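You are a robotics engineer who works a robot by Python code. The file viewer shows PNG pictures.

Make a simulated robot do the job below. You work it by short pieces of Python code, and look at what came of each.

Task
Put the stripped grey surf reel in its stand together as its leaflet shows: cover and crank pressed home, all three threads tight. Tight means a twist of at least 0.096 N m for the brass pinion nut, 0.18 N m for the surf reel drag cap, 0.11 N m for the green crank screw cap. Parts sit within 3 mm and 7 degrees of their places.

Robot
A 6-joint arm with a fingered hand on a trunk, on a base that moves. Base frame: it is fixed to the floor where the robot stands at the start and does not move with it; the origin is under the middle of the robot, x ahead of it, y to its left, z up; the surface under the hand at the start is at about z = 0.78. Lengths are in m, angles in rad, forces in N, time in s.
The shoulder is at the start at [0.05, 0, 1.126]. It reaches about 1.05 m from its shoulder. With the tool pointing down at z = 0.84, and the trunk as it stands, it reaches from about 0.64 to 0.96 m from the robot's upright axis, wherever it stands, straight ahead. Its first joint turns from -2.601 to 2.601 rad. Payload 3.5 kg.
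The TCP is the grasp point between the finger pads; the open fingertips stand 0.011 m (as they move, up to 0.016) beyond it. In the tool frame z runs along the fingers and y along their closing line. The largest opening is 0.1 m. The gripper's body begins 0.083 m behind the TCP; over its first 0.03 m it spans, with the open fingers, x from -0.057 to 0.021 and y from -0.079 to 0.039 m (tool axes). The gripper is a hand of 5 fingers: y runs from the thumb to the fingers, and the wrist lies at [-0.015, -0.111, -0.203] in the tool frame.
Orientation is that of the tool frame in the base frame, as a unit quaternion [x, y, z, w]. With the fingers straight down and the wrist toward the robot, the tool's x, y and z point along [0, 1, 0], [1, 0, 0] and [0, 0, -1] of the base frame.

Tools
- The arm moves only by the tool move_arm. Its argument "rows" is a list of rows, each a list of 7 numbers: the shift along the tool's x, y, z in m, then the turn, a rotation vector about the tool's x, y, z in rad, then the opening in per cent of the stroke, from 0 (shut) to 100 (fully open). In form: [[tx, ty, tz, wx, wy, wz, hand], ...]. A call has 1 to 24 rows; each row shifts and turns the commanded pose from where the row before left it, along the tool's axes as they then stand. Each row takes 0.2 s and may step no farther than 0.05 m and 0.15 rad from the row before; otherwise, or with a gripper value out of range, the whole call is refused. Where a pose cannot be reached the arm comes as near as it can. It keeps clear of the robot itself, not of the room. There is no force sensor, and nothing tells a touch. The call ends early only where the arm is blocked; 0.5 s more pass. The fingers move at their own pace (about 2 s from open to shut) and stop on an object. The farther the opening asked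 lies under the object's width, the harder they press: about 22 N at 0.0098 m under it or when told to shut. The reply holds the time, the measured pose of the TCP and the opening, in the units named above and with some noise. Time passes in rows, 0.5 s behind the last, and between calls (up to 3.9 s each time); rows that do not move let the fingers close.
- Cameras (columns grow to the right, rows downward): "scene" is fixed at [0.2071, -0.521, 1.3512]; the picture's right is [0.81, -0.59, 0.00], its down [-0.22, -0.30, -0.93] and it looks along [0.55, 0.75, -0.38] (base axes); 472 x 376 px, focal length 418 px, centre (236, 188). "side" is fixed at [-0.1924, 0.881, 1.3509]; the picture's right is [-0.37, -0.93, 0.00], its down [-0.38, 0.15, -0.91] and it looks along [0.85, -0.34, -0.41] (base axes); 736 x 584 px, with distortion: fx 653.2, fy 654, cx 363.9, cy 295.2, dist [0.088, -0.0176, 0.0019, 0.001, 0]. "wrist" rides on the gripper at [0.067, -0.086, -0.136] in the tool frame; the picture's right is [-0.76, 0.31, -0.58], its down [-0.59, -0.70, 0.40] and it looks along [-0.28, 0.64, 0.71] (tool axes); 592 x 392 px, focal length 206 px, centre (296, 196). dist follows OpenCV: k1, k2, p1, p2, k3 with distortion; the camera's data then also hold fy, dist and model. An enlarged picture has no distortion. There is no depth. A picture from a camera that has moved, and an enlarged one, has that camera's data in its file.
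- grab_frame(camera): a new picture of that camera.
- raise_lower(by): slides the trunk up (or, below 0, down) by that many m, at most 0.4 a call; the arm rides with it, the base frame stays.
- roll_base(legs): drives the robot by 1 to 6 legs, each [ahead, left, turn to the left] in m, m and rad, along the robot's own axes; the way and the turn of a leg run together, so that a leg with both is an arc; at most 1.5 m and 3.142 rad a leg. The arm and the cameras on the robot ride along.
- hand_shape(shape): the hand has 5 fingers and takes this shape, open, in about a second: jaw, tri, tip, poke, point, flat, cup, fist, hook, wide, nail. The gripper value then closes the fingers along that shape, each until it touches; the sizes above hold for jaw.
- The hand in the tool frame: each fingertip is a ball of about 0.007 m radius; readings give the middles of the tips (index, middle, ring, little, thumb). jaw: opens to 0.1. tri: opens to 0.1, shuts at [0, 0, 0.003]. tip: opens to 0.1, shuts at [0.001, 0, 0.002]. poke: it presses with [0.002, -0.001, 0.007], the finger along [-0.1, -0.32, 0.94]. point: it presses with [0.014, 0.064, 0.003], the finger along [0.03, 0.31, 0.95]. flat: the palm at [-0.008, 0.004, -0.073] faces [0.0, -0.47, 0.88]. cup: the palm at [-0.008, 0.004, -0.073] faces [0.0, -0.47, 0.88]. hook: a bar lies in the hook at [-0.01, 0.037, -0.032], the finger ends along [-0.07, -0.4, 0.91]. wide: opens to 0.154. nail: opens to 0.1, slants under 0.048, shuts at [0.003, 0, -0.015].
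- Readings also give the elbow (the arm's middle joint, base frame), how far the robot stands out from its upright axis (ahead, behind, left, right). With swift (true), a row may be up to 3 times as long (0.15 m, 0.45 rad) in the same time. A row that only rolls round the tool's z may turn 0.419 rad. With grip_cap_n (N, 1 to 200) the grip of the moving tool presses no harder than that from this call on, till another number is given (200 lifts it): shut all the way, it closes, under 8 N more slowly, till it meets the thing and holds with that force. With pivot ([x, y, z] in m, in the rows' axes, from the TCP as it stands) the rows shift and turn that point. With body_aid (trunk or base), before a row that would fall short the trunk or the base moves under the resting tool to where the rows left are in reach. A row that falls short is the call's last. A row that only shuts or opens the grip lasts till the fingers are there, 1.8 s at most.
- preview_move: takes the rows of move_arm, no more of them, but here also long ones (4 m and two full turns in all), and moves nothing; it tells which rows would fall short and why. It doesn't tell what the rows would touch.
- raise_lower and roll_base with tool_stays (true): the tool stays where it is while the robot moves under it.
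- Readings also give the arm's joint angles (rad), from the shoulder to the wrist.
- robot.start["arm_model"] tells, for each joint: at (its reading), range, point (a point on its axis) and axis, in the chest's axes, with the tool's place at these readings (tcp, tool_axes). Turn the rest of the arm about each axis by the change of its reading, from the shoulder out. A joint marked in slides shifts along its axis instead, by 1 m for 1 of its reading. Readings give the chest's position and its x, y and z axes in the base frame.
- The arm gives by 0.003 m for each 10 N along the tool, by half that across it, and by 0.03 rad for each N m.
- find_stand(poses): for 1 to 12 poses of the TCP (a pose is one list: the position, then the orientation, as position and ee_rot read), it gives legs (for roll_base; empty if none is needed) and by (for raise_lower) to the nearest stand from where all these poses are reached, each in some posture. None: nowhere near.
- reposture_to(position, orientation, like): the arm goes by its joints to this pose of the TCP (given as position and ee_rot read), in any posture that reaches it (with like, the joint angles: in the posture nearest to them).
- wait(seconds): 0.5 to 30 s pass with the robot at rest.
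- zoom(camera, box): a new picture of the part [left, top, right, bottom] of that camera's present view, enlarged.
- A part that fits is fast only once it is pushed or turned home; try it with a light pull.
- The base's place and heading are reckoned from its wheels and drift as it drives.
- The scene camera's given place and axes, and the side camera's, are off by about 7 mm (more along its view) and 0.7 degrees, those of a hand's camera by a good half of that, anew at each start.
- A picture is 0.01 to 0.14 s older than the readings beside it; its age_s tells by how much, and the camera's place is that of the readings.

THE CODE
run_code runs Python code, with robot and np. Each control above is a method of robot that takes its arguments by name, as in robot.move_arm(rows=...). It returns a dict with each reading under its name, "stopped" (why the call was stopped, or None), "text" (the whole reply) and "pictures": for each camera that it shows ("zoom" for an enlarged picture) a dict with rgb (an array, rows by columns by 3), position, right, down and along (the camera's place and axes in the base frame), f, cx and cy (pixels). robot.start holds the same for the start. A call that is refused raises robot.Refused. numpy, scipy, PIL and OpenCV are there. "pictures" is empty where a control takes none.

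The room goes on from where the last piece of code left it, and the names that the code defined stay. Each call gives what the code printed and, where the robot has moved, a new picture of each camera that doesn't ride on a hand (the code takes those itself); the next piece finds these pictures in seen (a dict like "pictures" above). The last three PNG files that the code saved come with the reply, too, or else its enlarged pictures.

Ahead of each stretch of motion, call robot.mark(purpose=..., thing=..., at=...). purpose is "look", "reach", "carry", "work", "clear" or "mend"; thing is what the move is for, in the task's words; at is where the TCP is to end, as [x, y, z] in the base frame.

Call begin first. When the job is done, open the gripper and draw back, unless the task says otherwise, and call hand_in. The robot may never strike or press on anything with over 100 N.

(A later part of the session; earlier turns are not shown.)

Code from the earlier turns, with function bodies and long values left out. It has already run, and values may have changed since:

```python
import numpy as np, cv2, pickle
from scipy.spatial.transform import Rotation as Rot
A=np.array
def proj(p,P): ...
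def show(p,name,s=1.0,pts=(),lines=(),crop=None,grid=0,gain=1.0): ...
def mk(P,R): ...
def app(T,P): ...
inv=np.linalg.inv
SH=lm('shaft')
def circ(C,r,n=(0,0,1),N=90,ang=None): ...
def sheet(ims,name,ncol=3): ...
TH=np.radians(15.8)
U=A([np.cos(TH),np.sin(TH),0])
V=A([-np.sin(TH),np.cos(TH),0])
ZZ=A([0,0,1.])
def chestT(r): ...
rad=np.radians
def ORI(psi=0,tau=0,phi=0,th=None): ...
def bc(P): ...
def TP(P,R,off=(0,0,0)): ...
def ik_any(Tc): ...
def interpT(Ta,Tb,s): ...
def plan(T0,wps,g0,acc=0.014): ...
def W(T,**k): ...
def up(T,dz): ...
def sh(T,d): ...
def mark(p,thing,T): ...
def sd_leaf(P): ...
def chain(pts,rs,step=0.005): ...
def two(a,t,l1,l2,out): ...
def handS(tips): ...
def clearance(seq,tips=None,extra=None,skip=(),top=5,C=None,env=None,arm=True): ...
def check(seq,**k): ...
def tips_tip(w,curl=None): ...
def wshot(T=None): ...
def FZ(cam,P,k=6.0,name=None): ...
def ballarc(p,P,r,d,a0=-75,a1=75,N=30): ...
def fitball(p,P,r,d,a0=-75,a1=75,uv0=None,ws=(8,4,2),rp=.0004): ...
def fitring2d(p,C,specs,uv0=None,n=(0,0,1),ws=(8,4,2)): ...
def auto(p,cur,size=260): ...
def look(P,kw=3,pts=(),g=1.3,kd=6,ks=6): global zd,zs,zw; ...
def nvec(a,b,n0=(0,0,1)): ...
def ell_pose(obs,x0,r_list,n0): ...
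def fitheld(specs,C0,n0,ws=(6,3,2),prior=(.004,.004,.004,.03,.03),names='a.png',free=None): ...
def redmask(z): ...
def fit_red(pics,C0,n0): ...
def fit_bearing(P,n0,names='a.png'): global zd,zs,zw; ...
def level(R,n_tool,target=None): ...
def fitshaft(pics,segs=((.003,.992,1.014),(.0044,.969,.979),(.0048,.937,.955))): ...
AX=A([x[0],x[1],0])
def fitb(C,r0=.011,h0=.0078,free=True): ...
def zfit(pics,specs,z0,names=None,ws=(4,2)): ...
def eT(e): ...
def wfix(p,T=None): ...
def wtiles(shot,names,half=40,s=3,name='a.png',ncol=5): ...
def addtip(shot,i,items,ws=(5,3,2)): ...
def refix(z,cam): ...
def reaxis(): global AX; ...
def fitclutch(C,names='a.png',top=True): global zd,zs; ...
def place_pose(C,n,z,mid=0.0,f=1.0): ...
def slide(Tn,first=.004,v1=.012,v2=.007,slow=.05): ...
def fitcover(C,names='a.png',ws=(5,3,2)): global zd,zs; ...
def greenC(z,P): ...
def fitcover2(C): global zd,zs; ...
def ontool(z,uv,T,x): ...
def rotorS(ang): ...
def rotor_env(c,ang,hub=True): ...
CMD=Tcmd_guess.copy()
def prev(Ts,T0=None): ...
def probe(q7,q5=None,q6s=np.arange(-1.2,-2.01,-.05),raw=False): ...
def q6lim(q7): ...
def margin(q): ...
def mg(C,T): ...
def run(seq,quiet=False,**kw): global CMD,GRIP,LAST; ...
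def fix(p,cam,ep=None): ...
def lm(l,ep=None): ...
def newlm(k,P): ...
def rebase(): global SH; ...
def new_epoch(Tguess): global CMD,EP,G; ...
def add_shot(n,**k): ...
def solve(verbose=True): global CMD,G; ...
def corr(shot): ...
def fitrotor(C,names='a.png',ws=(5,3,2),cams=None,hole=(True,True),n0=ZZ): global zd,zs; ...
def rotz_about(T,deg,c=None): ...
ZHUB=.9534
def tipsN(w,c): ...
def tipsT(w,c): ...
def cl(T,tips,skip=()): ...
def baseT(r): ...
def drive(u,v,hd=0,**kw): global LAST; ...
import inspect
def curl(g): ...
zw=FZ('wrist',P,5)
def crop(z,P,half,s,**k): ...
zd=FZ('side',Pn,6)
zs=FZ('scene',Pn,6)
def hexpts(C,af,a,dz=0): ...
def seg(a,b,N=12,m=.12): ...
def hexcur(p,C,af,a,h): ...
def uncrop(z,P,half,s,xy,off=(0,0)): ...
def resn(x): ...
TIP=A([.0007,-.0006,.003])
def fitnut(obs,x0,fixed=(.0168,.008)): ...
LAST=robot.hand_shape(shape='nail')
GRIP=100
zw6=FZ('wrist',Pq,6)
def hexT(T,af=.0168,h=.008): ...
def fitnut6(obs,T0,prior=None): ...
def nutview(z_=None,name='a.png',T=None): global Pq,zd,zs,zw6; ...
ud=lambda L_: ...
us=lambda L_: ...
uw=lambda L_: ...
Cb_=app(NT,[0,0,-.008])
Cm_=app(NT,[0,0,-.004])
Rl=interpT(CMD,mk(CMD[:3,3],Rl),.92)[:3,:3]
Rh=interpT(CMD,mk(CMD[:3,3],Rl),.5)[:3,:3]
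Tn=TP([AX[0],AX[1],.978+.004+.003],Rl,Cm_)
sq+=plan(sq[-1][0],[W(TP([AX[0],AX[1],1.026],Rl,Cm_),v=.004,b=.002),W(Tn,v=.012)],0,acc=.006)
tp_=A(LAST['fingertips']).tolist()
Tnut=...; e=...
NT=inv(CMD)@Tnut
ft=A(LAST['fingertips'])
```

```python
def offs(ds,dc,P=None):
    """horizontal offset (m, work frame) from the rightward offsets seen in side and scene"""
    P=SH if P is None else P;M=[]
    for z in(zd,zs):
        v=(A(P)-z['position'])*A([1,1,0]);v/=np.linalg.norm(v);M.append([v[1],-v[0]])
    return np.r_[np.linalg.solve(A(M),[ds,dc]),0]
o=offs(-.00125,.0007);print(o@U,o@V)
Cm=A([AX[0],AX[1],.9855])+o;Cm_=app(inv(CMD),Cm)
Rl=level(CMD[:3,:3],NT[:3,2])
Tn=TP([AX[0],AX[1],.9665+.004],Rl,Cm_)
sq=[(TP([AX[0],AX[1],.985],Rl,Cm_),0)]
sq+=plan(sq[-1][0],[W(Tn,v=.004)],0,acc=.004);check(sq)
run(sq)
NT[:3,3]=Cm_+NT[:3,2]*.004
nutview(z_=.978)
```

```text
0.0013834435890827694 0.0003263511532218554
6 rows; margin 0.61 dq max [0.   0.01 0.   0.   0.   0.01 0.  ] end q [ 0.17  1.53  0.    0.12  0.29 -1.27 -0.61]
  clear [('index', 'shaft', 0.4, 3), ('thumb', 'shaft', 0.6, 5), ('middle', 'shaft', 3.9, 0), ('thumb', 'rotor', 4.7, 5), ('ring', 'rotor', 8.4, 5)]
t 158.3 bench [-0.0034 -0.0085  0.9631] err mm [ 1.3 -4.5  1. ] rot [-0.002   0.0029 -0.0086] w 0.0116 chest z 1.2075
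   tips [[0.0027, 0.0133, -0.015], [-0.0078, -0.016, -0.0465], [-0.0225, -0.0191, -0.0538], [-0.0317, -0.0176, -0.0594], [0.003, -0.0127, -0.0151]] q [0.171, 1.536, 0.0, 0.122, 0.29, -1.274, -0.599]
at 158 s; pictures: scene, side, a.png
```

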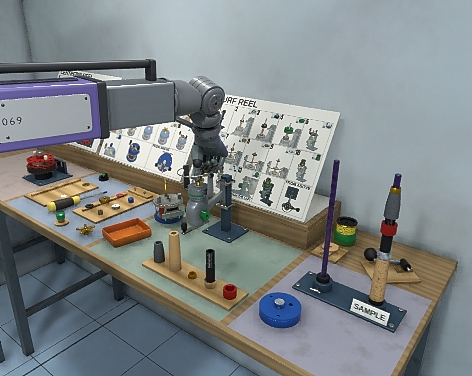

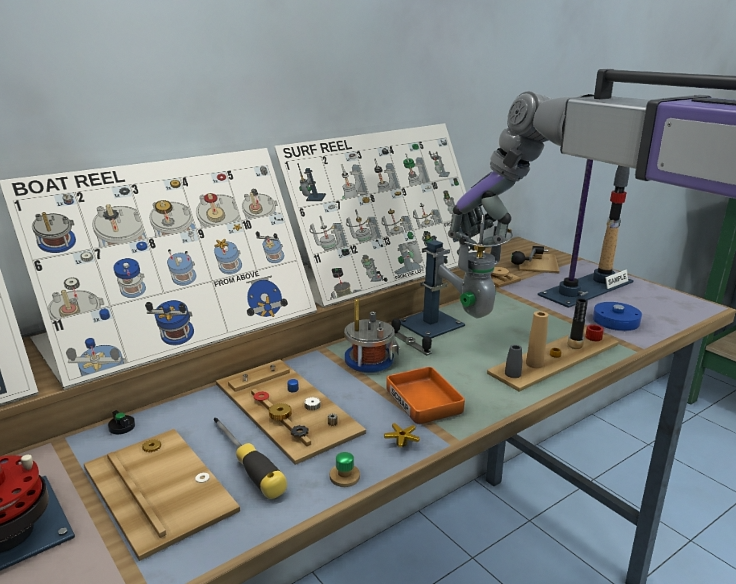

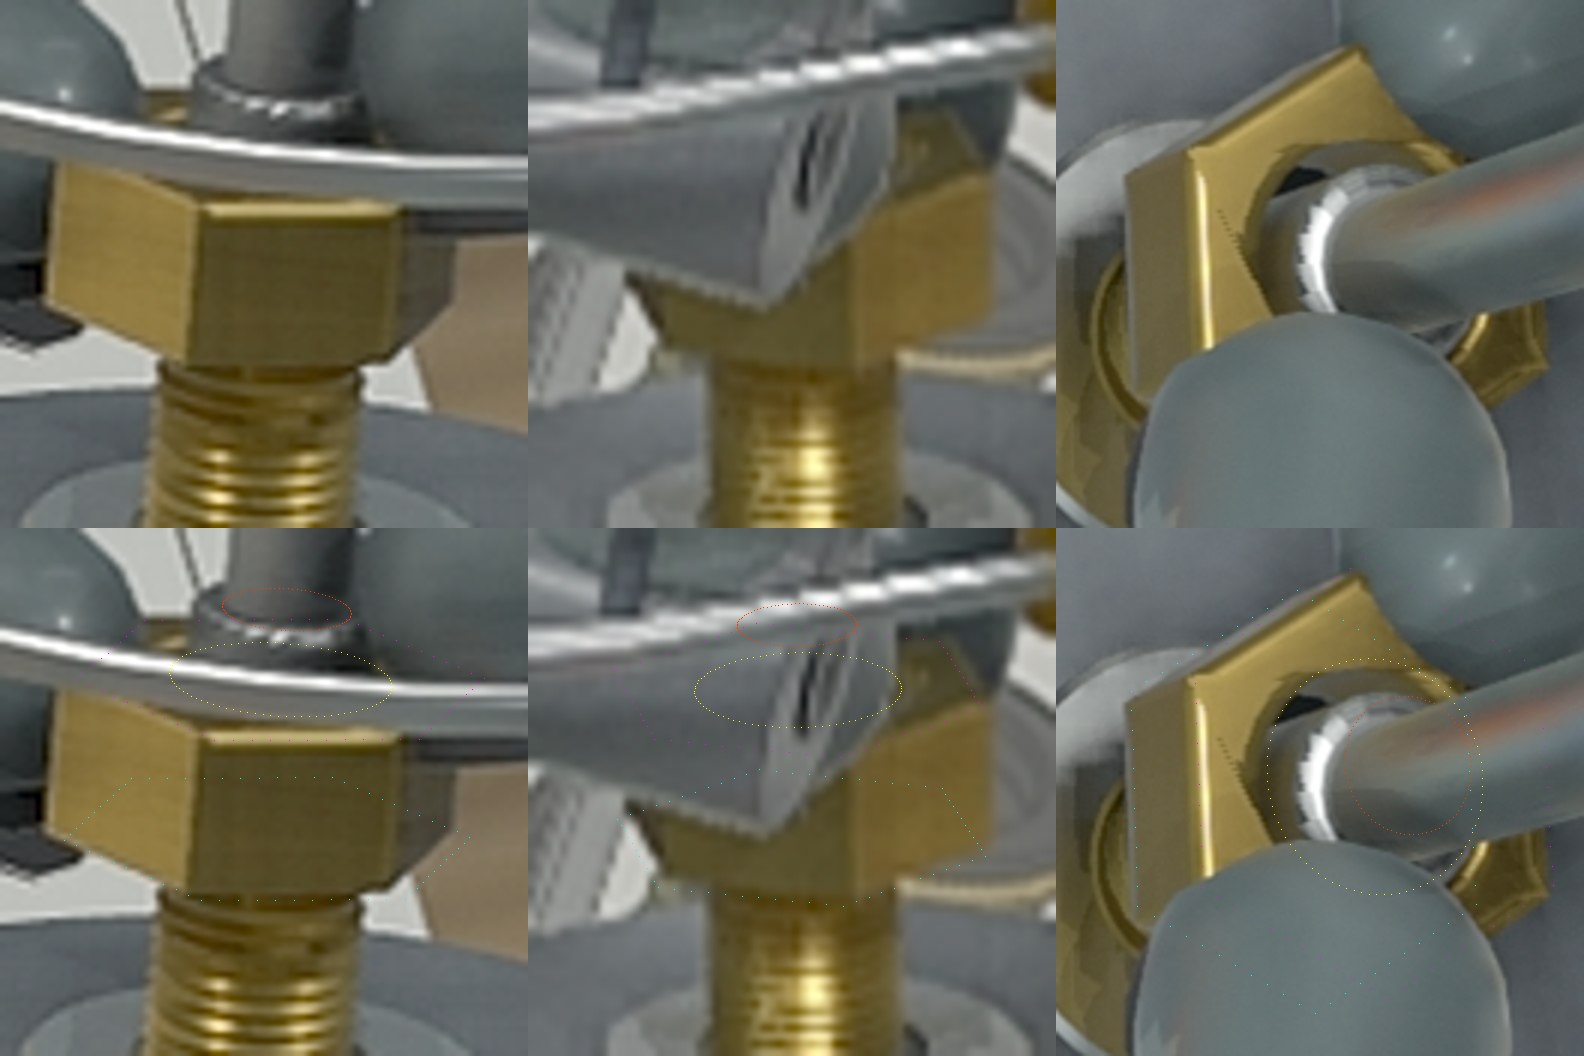

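```python
o=offs(-.0005,.0002)
T1_=sh(CMD,-o);Tn=up(T1_,-.0035)
sq=[(up(T1_,-.0004),0),(up(T1_,-.002),0),(Tn,0)];check(sq)
run(sq)
NT[:3,3]+=CMD[:3,:3].T@o
nutview(z_=.978)
P=A([AX[0],AX[1],.975]);show(FZ('side',P,6),'b.png',1.3,gain=1.3)
```

```text
3 rows; margin 0.61 dq max [0. 0. 0. 0. 0. 0. 0.] end q [ 0.17  1.53  0.    0.12  0.29 -1.26 -0.61]
  clear [('index', 'shaft', -0.1, 0), ('thumb', 'shaft', 1.1, 0), ('middle', 'shaft', 3.8, 0), ('thumb', 'rotor', 3.9, 2), ('ring', 'rotor', 5.9, 2)]
t 159.4 bench [-0.0038 -0.0086  0.9604] err mm [ 1.4 -4.4  1.8] rot [-0.002   0.0029 -0.0086] w 0.0115 chest z 1.2074
   tips [[0.0036, 0.0128, -0.0154], [-0.0078, -0.016, -0.0465], [-0.0225, -0.0191, -0.0538], [-0.0317, -0.0176, -0.0594], [0.0034, -0.0139, -0.0143]] q [0.171, 1.529, 0.0, 0.122, 0.29, -1.267, -0.6]
at 159 s; pictures: scene, side, a.png, b.png
```

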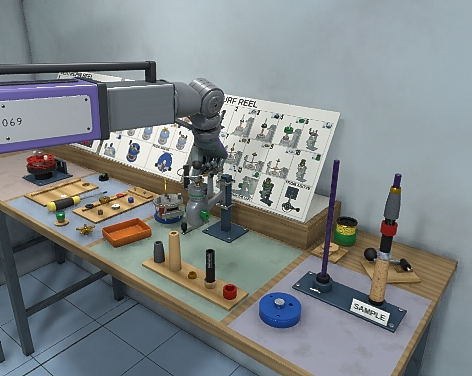

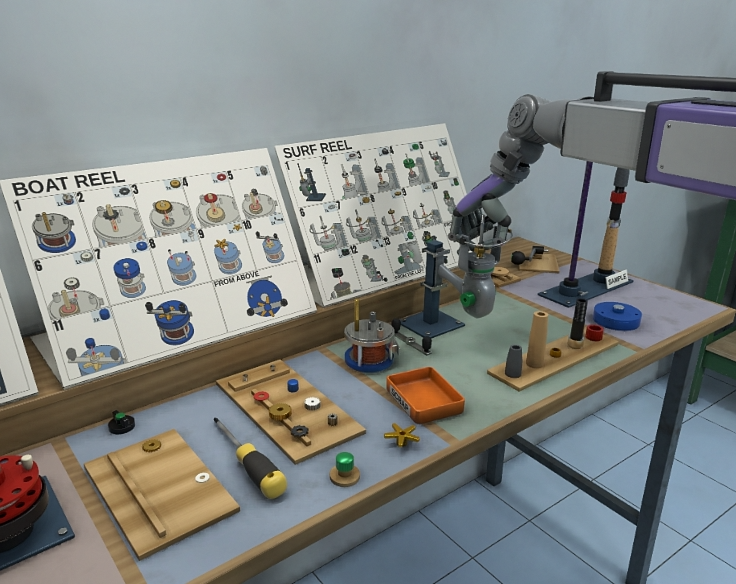

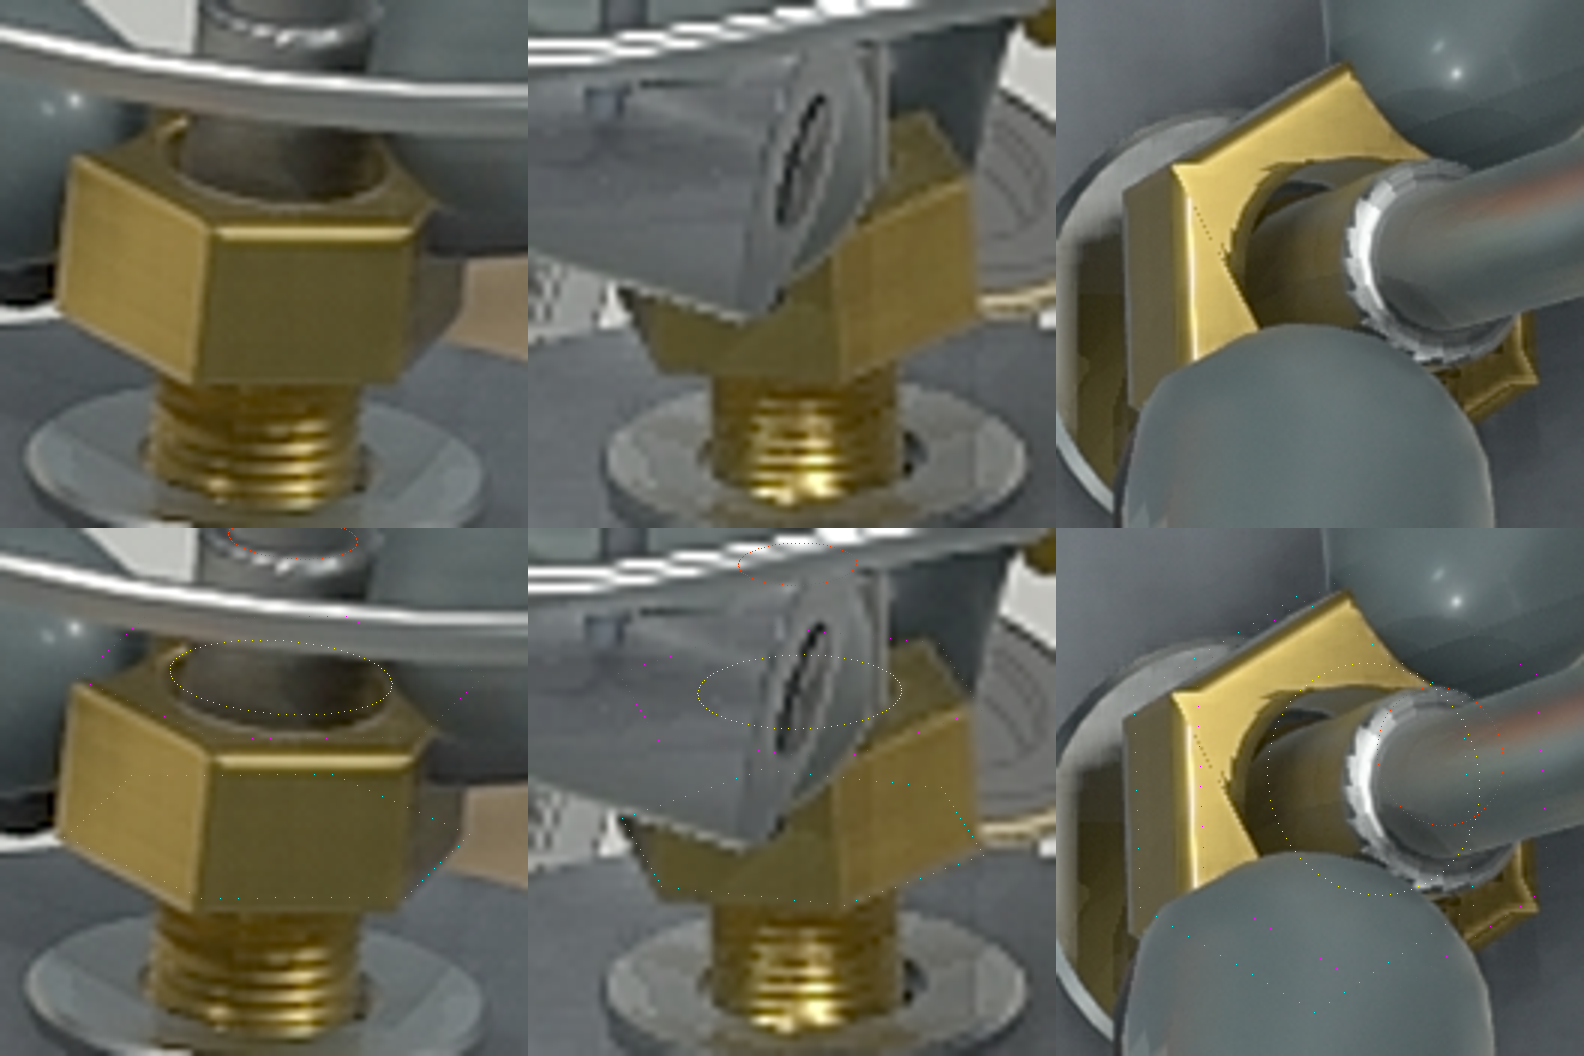

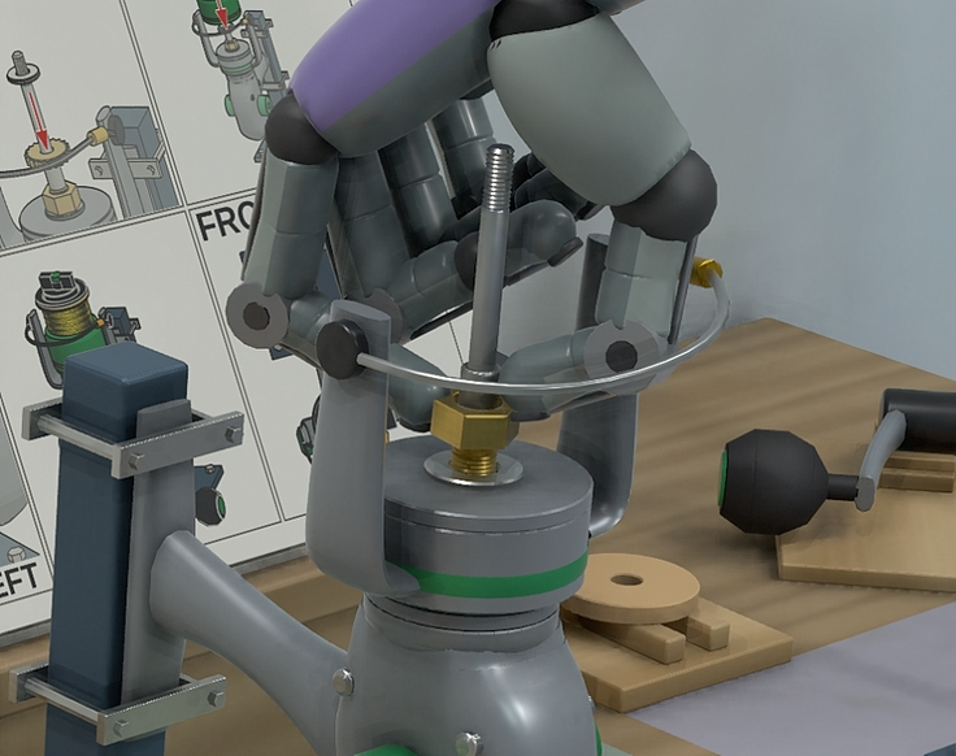

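```python
sq=[(up(CMD,-z),0) for z in(.0012,.0026,.004)];check(sq)
run(sq)
nutview(z_=.978)
```

```text
3 rows; margin 0.61 dq max [0. 0. 0. 0. 0. 0. 0.] end q [ 0.17  1.52  0.    0.12  0.29 -1.26 -0.61]
  clear [('index', 'shaft', -0.5, 0), ('thumb', 'shaft', 1.2, 2), ('thumb', 'rotor', 2.9, 2), ('ring', 'rotor', 3.6, 2), ('middle', 'shaft', 3.8, 0)]
t 160.2 bench [-0.0038 -0.0088  0.9561] err mm [ 1.5 -4.6  1.5] rot [-0.002   0.0029 -0.0086] w 0.0116 chest z 1.2075
   tips [[0.0036, 0.0128, -0.0154], [-0.0078, -0.016, -0.0465], [-0.0225, -0.0191, -0.0538], [-0.0317, -0.0176, -0.0594], [0.003, -0.013, -0.0151]] q [0.173, 1.524, 0.0, 0.122, 0.29, -1.264, -0.602]
at 160 s; pictures: scene, side, a.png
```

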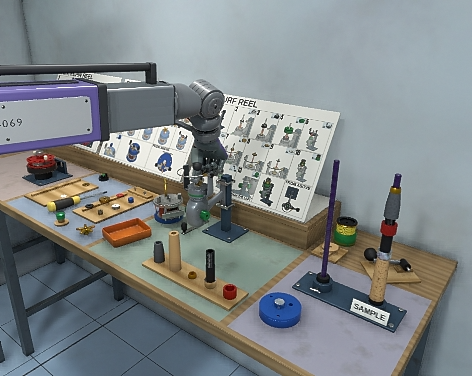

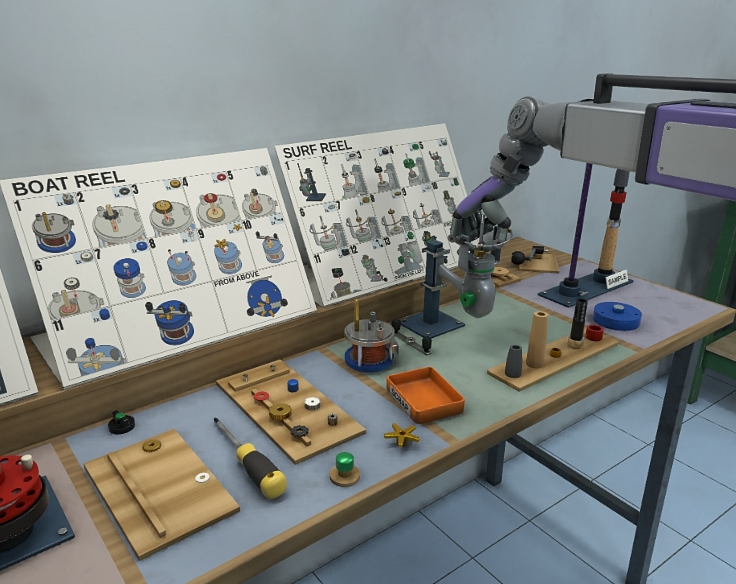

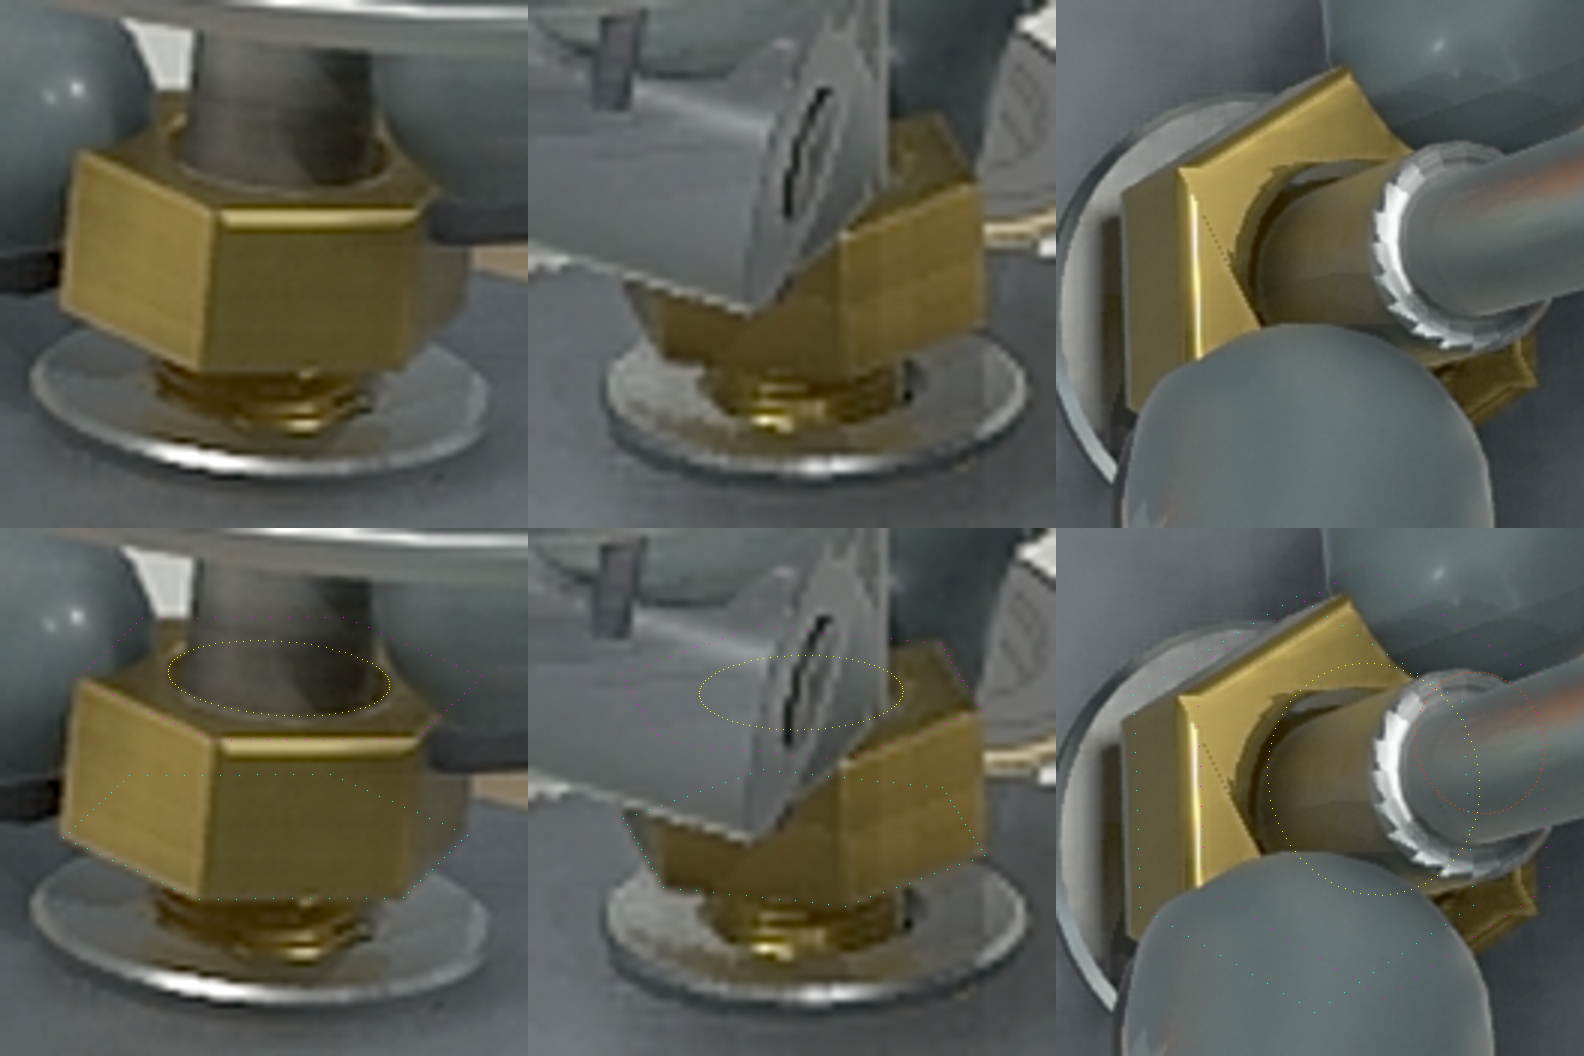

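```python
T1_=up(CMD,-.0015)
mark('clear','brass pinion nut',up(CMD,.09))
run([(T1_,0),(T1_,18),(T1_,18)],quiet=True)
Tu=up(CMD,.092)
seq=plan(CMD,[W(up(CMD,.015),v=.008,b=.004),W(Tu,v=.03)],GRIP,acc=.008);check(seq,tips=tipsN(.018,curl(18)))
run(seq)
Tn0=CMD@NT;Tn0[:3,3]=[AX[0],AX[1],.9645]
nutview(z_=.978,T=Tn0)
```

```text
7 rows; margin 0.6 dq max [0.   0.04 0.   0.   0.   0.04 0.01] end q [ 0.17  1.67  0.    0.12  0.28 -1.4  -0.57]
  clear [('thumb', 'rotor', 0.4, 0), ('index', 'shaft', 2.3, 0), ('ring', 'rotor', 2.7, 0), ('middle', 'shaft', 4.0, 0), ('thumb', 'shaft', 5.1, 0)]
t 163.7 bench [-0.0027 -0.0074  1.0476] err mm [ 2.1 -3.   2.5] rot [-0.0024  0.0029 -0.0112] w 0.0188 chest z 1.2075
   tips [[0.0038, 0.0167, -0.015], [-0.0084, -0.0119, -0.0325], [-0.0227, -0.017, -0.0408], [-0.0333, -0.0152, -0.0488], [0.0028, -0.0166, -0.0156]] q [0.171, 1.676, 0.0, 0.124, 0.279, -1.407, -0.557]
at 164 s; pictures: scene, side, a.png
```

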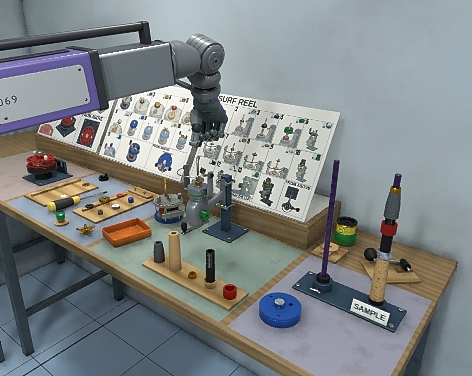

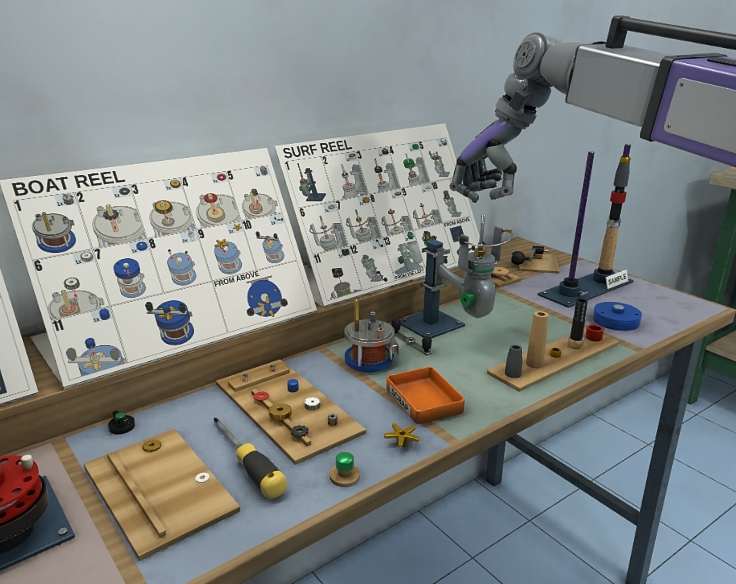

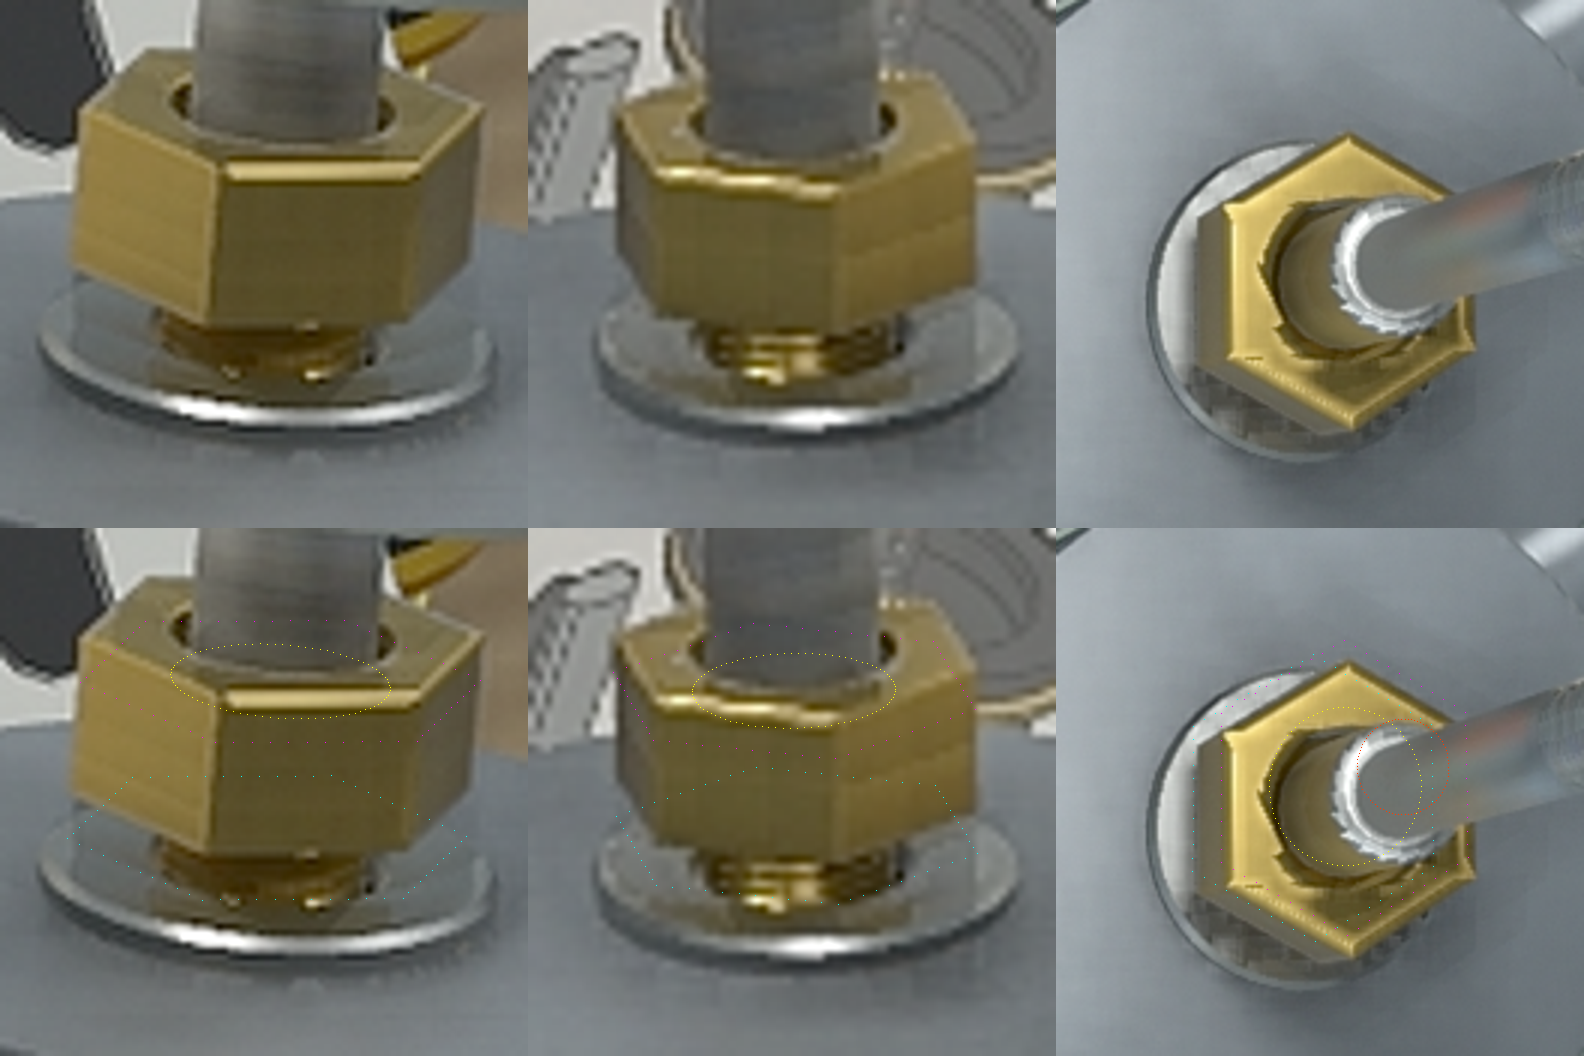

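```python
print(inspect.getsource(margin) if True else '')
for tau,phi in((4,2),(4,5)):
  for psi in range(-75,106,15):
    T=TP([AX[0],AX[1],.9632],ORI(psi,tau,phi),TIP)
    q=ik_any(inv(chestT(LAST))@T)
    c=clearance([(T,0)],tips=tipsT(.014,curl(0)),top=3,skip=(('thumb','shaft'),('index','shaft')));c2=clearance([(T,0)],tips=tipsT(.024,curl(24)),top=3)
    print(tau,phi,psi,None if q is None else (round(margin(q),2),q[4:].round(2)),[x[:3] for x in c],[x[:3] for x in c2])
```

```text
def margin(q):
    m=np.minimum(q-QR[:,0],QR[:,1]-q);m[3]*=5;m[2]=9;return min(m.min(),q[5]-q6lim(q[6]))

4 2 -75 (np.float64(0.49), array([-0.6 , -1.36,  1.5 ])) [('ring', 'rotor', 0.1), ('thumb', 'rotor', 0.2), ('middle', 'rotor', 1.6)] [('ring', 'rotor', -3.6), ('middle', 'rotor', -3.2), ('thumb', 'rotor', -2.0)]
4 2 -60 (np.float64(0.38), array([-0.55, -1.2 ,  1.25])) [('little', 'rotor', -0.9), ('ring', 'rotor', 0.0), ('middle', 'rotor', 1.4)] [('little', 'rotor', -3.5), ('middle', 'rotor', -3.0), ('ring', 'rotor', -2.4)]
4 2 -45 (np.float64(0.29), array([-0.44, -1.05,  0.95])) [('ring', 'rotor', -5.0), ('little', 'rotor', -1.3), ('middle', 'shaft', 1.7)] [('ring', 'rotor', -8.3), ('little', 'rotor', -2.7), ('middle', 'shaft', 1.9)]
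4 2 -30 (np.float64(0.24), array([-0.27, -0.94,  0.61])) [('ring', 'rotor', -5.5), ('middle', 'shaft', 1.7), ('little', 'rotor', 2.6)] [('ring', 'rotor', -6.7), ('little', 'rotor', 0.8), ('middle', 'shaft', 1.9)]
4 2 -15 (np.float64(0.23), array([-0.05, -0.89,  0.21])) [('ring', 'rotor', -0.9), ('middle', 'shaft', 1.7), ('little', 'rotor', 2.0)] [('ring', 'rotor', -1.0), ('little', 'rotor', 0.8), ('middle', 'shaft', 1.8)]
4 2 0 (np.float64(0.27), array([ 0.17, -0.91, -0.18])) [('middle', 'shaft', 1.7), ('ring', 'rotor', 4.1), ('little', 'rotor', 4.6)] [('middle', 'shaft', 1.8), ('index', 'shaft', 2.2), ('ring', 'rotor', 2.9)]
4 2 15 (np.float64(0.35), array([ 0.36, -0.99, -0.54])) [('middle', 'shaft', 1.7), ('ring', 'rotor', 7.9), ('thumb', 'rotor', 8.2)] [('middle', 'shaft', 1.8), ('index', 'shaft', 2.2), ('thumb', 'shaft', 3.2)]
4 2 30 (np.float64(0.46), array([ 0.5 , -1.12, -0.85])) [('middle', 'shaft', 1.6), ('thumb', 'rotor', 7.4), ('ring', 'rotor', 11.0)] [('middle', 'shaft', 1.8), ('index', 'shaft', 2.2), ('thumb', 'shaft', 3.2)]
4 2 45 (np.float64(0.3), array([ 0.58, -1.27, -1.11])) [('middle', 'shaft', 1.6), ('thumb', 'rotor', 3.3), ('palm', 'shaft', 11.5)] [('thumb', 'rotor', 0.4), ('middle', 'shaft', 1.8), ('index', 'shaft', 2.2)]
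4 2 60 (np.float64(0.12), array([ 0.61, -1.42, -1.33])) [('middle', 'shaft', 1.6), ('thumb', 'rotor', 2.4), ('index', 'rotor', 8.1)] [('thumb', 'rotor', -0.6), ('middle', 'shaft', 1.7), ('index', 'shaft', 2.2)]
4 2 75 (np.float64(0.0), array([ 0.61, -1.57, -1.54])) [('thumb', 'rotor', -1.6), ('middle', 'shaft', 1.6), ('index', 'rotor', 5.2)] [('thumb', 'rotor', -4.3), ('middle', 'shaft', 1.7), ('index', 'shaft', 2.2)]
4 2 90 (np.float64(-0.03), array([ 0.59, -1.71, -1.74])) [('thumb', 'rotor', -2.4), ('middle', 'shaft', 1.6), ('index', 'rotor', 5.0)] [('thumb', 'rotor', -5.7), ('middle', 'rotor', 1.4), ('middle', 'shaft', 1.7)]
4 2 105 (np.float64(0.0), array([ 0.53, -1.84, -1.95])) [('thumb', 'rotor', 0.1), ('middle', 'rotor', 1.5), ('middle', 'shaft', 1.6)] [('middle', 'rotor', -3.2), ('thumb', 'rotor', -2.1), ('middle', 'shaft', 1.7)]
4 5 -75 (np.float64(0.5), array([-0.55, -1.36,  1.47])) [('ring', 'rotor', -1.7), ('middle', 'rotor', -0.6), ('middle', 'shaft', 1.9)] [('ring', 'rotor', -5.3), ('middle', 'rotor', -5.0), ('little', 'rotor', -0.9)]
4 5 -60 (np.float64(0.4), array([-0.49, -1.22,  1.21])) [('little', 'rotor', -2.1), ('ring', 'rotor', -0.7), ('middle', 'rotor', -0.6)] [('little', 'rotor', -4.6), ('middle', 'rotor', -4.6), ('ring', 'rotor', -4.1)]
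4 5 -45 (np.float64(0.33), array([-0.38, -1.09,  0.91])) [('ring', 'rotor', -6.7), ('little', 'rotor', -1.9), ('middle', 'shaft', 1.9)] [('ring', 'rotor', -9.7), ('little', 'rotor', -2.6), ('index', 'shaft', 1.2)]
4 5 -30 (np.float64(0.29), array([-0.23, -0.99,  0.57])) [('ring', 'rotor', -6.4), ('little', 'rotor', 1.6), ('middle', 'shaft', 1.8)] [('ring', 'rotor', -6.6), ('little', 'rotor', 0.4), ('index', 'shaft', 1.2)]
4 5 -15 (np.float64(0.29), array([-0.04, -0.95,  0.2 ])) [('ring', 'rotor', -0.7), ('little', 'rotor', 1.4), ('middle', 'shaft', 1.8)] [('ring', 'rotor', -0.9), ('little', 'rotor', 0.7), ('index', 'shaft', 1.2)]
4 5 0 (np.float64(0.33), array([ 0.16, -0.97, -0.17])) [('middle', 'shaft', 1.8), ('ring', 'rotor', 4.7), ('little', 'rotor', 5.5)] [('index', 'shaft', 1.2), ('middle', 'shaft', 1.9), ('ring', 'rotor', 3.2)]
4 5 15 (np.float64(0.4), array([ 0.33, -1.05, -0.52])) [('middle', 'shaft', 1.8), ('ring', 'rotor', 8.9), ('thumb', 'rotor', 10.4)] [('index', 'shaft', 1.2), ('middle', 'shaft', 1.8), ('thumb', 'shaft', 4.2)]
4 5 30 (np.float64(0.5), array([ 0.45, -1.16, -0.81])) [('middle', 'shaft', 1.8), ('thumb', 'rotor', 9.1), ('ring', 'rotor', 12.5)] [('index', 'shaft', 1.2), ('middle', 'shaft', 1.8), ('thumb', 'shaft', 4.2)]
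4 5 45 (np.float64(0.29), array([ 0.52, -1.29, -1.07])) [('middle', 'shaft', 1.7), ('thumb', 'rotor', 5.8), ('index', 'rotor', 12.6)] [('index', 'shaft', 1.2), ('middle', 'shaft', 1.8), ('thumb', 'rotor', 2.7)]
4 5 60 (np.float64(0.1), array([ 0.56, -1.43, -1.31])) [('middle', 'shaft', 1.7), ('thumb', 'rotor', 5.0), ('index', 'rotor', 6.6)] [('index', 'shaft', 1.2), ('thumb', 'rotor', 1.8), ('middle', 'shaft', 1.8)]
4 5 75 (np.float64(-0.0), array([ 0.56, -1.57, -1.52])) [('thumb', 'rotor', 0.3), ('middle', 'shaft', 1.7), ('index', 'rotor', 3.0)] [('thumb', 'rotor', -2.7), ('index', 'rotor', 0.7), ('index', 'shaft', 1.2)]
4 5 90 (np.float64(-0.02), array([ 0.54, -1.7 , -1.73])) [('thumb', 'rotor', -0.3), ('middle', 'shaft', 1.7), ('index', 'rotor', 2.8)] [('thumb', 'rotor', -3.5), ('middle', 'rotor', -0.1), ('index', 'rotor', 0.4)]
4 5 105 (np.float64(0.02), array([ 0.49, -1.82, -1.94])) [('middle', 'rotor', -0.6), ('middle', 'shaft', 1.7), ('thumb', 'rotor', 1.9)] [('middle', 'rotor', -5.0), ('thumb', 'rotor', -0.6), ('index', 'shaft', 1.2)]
at 164 s; pictures: none, as the robot has not moved
```

```python
def NP(psi,z=.9635,tau=5,phi=3,off=TIP): return TP([AX[0],AX[1],z],ORI(psi,tau,phi),off)
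Tg=NP(24,.9638)
mark('reach','brass pinion nut',Tg)
LAST=robot.hand_shape(shape='tip');GRIP=100
Ta=NP(24,1.03)
sq=[(interpT(CMD,Ta,s),g) for s,g in((.08,88),(.25,76),(.45,64),(.65,52),(.85,40),(1,28))]
sq+=plan(Ta,[W(NP(24,1.015),v=.008,b=.005,g=24),W(up(Tg,.012),v=.014,b=.005),W(Tg,v=.006)],24,acc=.010)
check(sq[5:],tips=tipsT(.025,curl(24)))
run(sq,grip_cap_n=10)
ft=A(LAST['fingertips']);P=A([AX[0],AX[1],.97]);look(P,kw=5,pts=[app(CMD,ft[0]),app(CMD,ft[4])])
```

```text
8 rows; margin 0.43 dq max [0.   0.02 0.   0.   0.   0.02 0.01] end q [ 0.2   1.51  0.    0.09  0.45 -1.09 -0.72]
  clear [('index', 'shaft', 2.4, 7), ('middle', 'shaft', 2.5, 4), ('thumb', 'shaft', 4.2, 7), ('thumb', 'rotor', 5.5, 7), ('ring', 'rotor', 5.5, 7)]
t 167.5 bench [ 0.0027 -0.0058  0.9692] err mm [ 3.1 -4.6  2.5] rot [ 0.0031 -0.0027 -0.0094] w 0.0273 chest z 1.2075
   tips [[-0.0001, 0.0173, 0.0032], [-0.0098, -0.0122, -0.0319], [-0.0242, -0.0164, -0.0405], [-0.0333, -0.0152, -0.0488], [0.0001, -0.0196, 0.0031]] q [0.208, 1.513, 0.0, 0.086, 0.452, -1.093, -0.724]
at 168 s; pictures: scene, side, a.png, b.png, c.png
```

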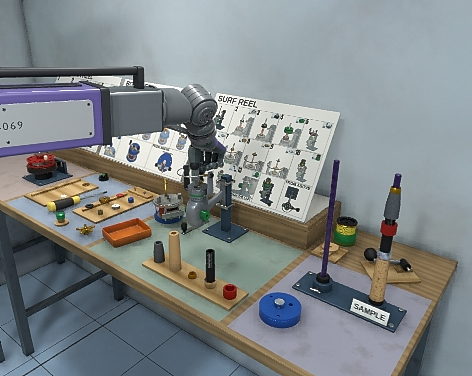

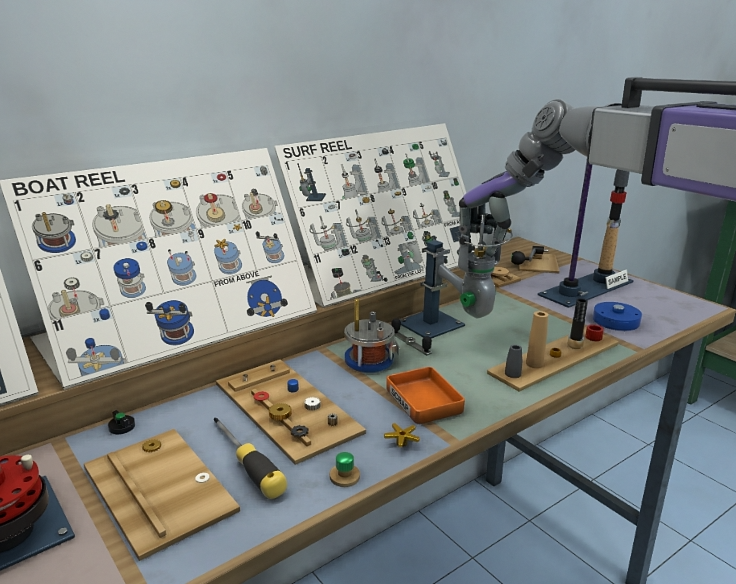

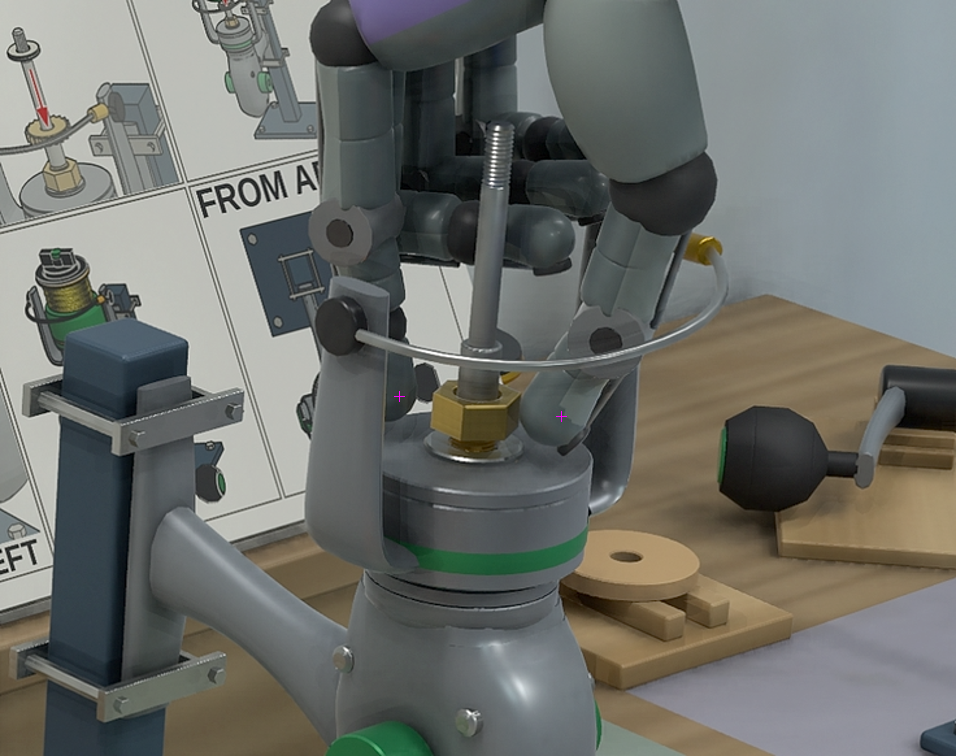

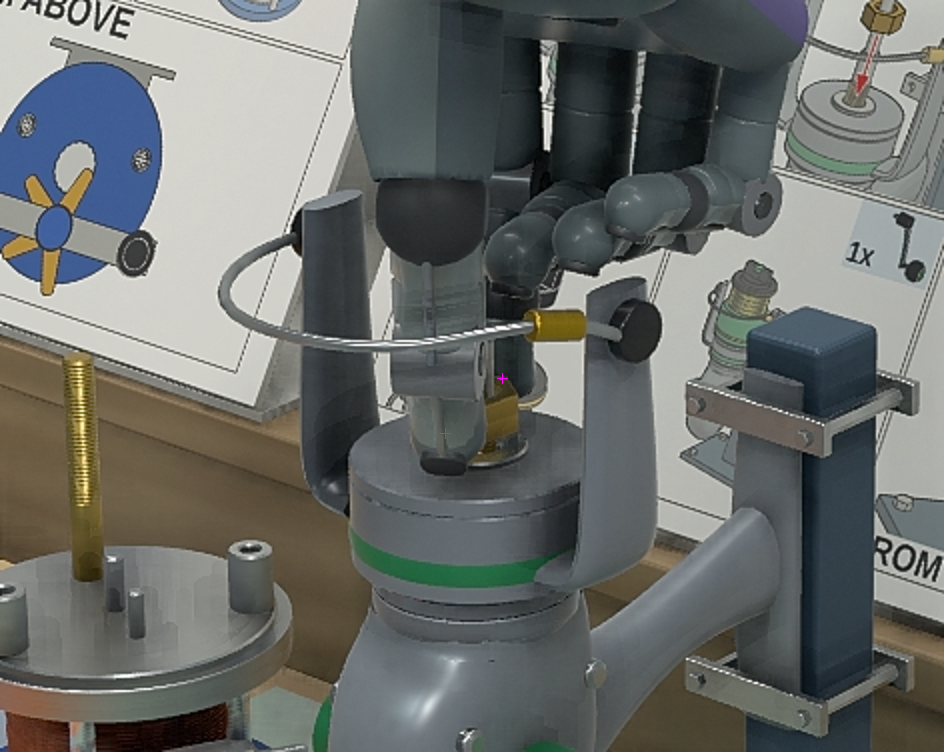

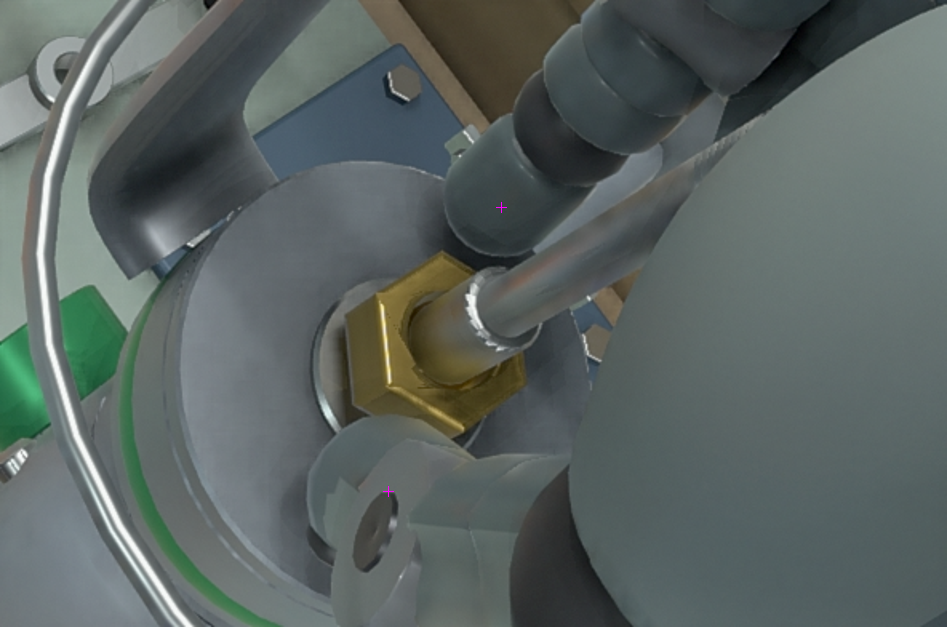

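```python
add_shot('w7b')
ims=addtip('w7b',4,[('side',zd,U*.9-ZZ*.4,(-50,50),A([551,414])/1.3),('scene',zs,-ZZ,(-100,-45),A([446,436])/2)])
ims+=addtip('w7b',0,[('side',zd,-U*.8-ZZ*.6,(-40,40),A([386,395])/1.3),('wrist',zw,-zw['right']+zw['down'],(-70,50),None)])
sheet(ims,'a.png',4)
wtiles('w7b',['boltBL','sbolt','bolt1','bolt2','boatpin','cone','cork'],half=60,s=2,name='b.png')
zw6=FZ('wrist',P,6)
Tn0=mk([AX[0],AX[1],.9668],Rot.from_euler('z',TH+rad(24)).as_matrix());T_,B_=hexT(Tn0)
show(zw6,'c.png',2,lines=[proj(zw6,np.concatenate([seg(Q[i],Q[i+1],12,0) for i in range(6)])) for Q in(T_,B_)]+[proj(zw6,circ([AX[0],AX[1],ZHUB],.0258)),proj(zw6,circ([AX[0],AX[1],.978],.0045))],gain=1.3)
```

```text
side tip px off [-8.1776 -3.5696]
scene tip px off [2.897  2.8238]
side tip px off [-10.9429  -3.8402]
wrist tip px off [ 2.1394 -0.2143]
bolt1 out
at 168 s; pictures: a.png, b.png, c.png
```

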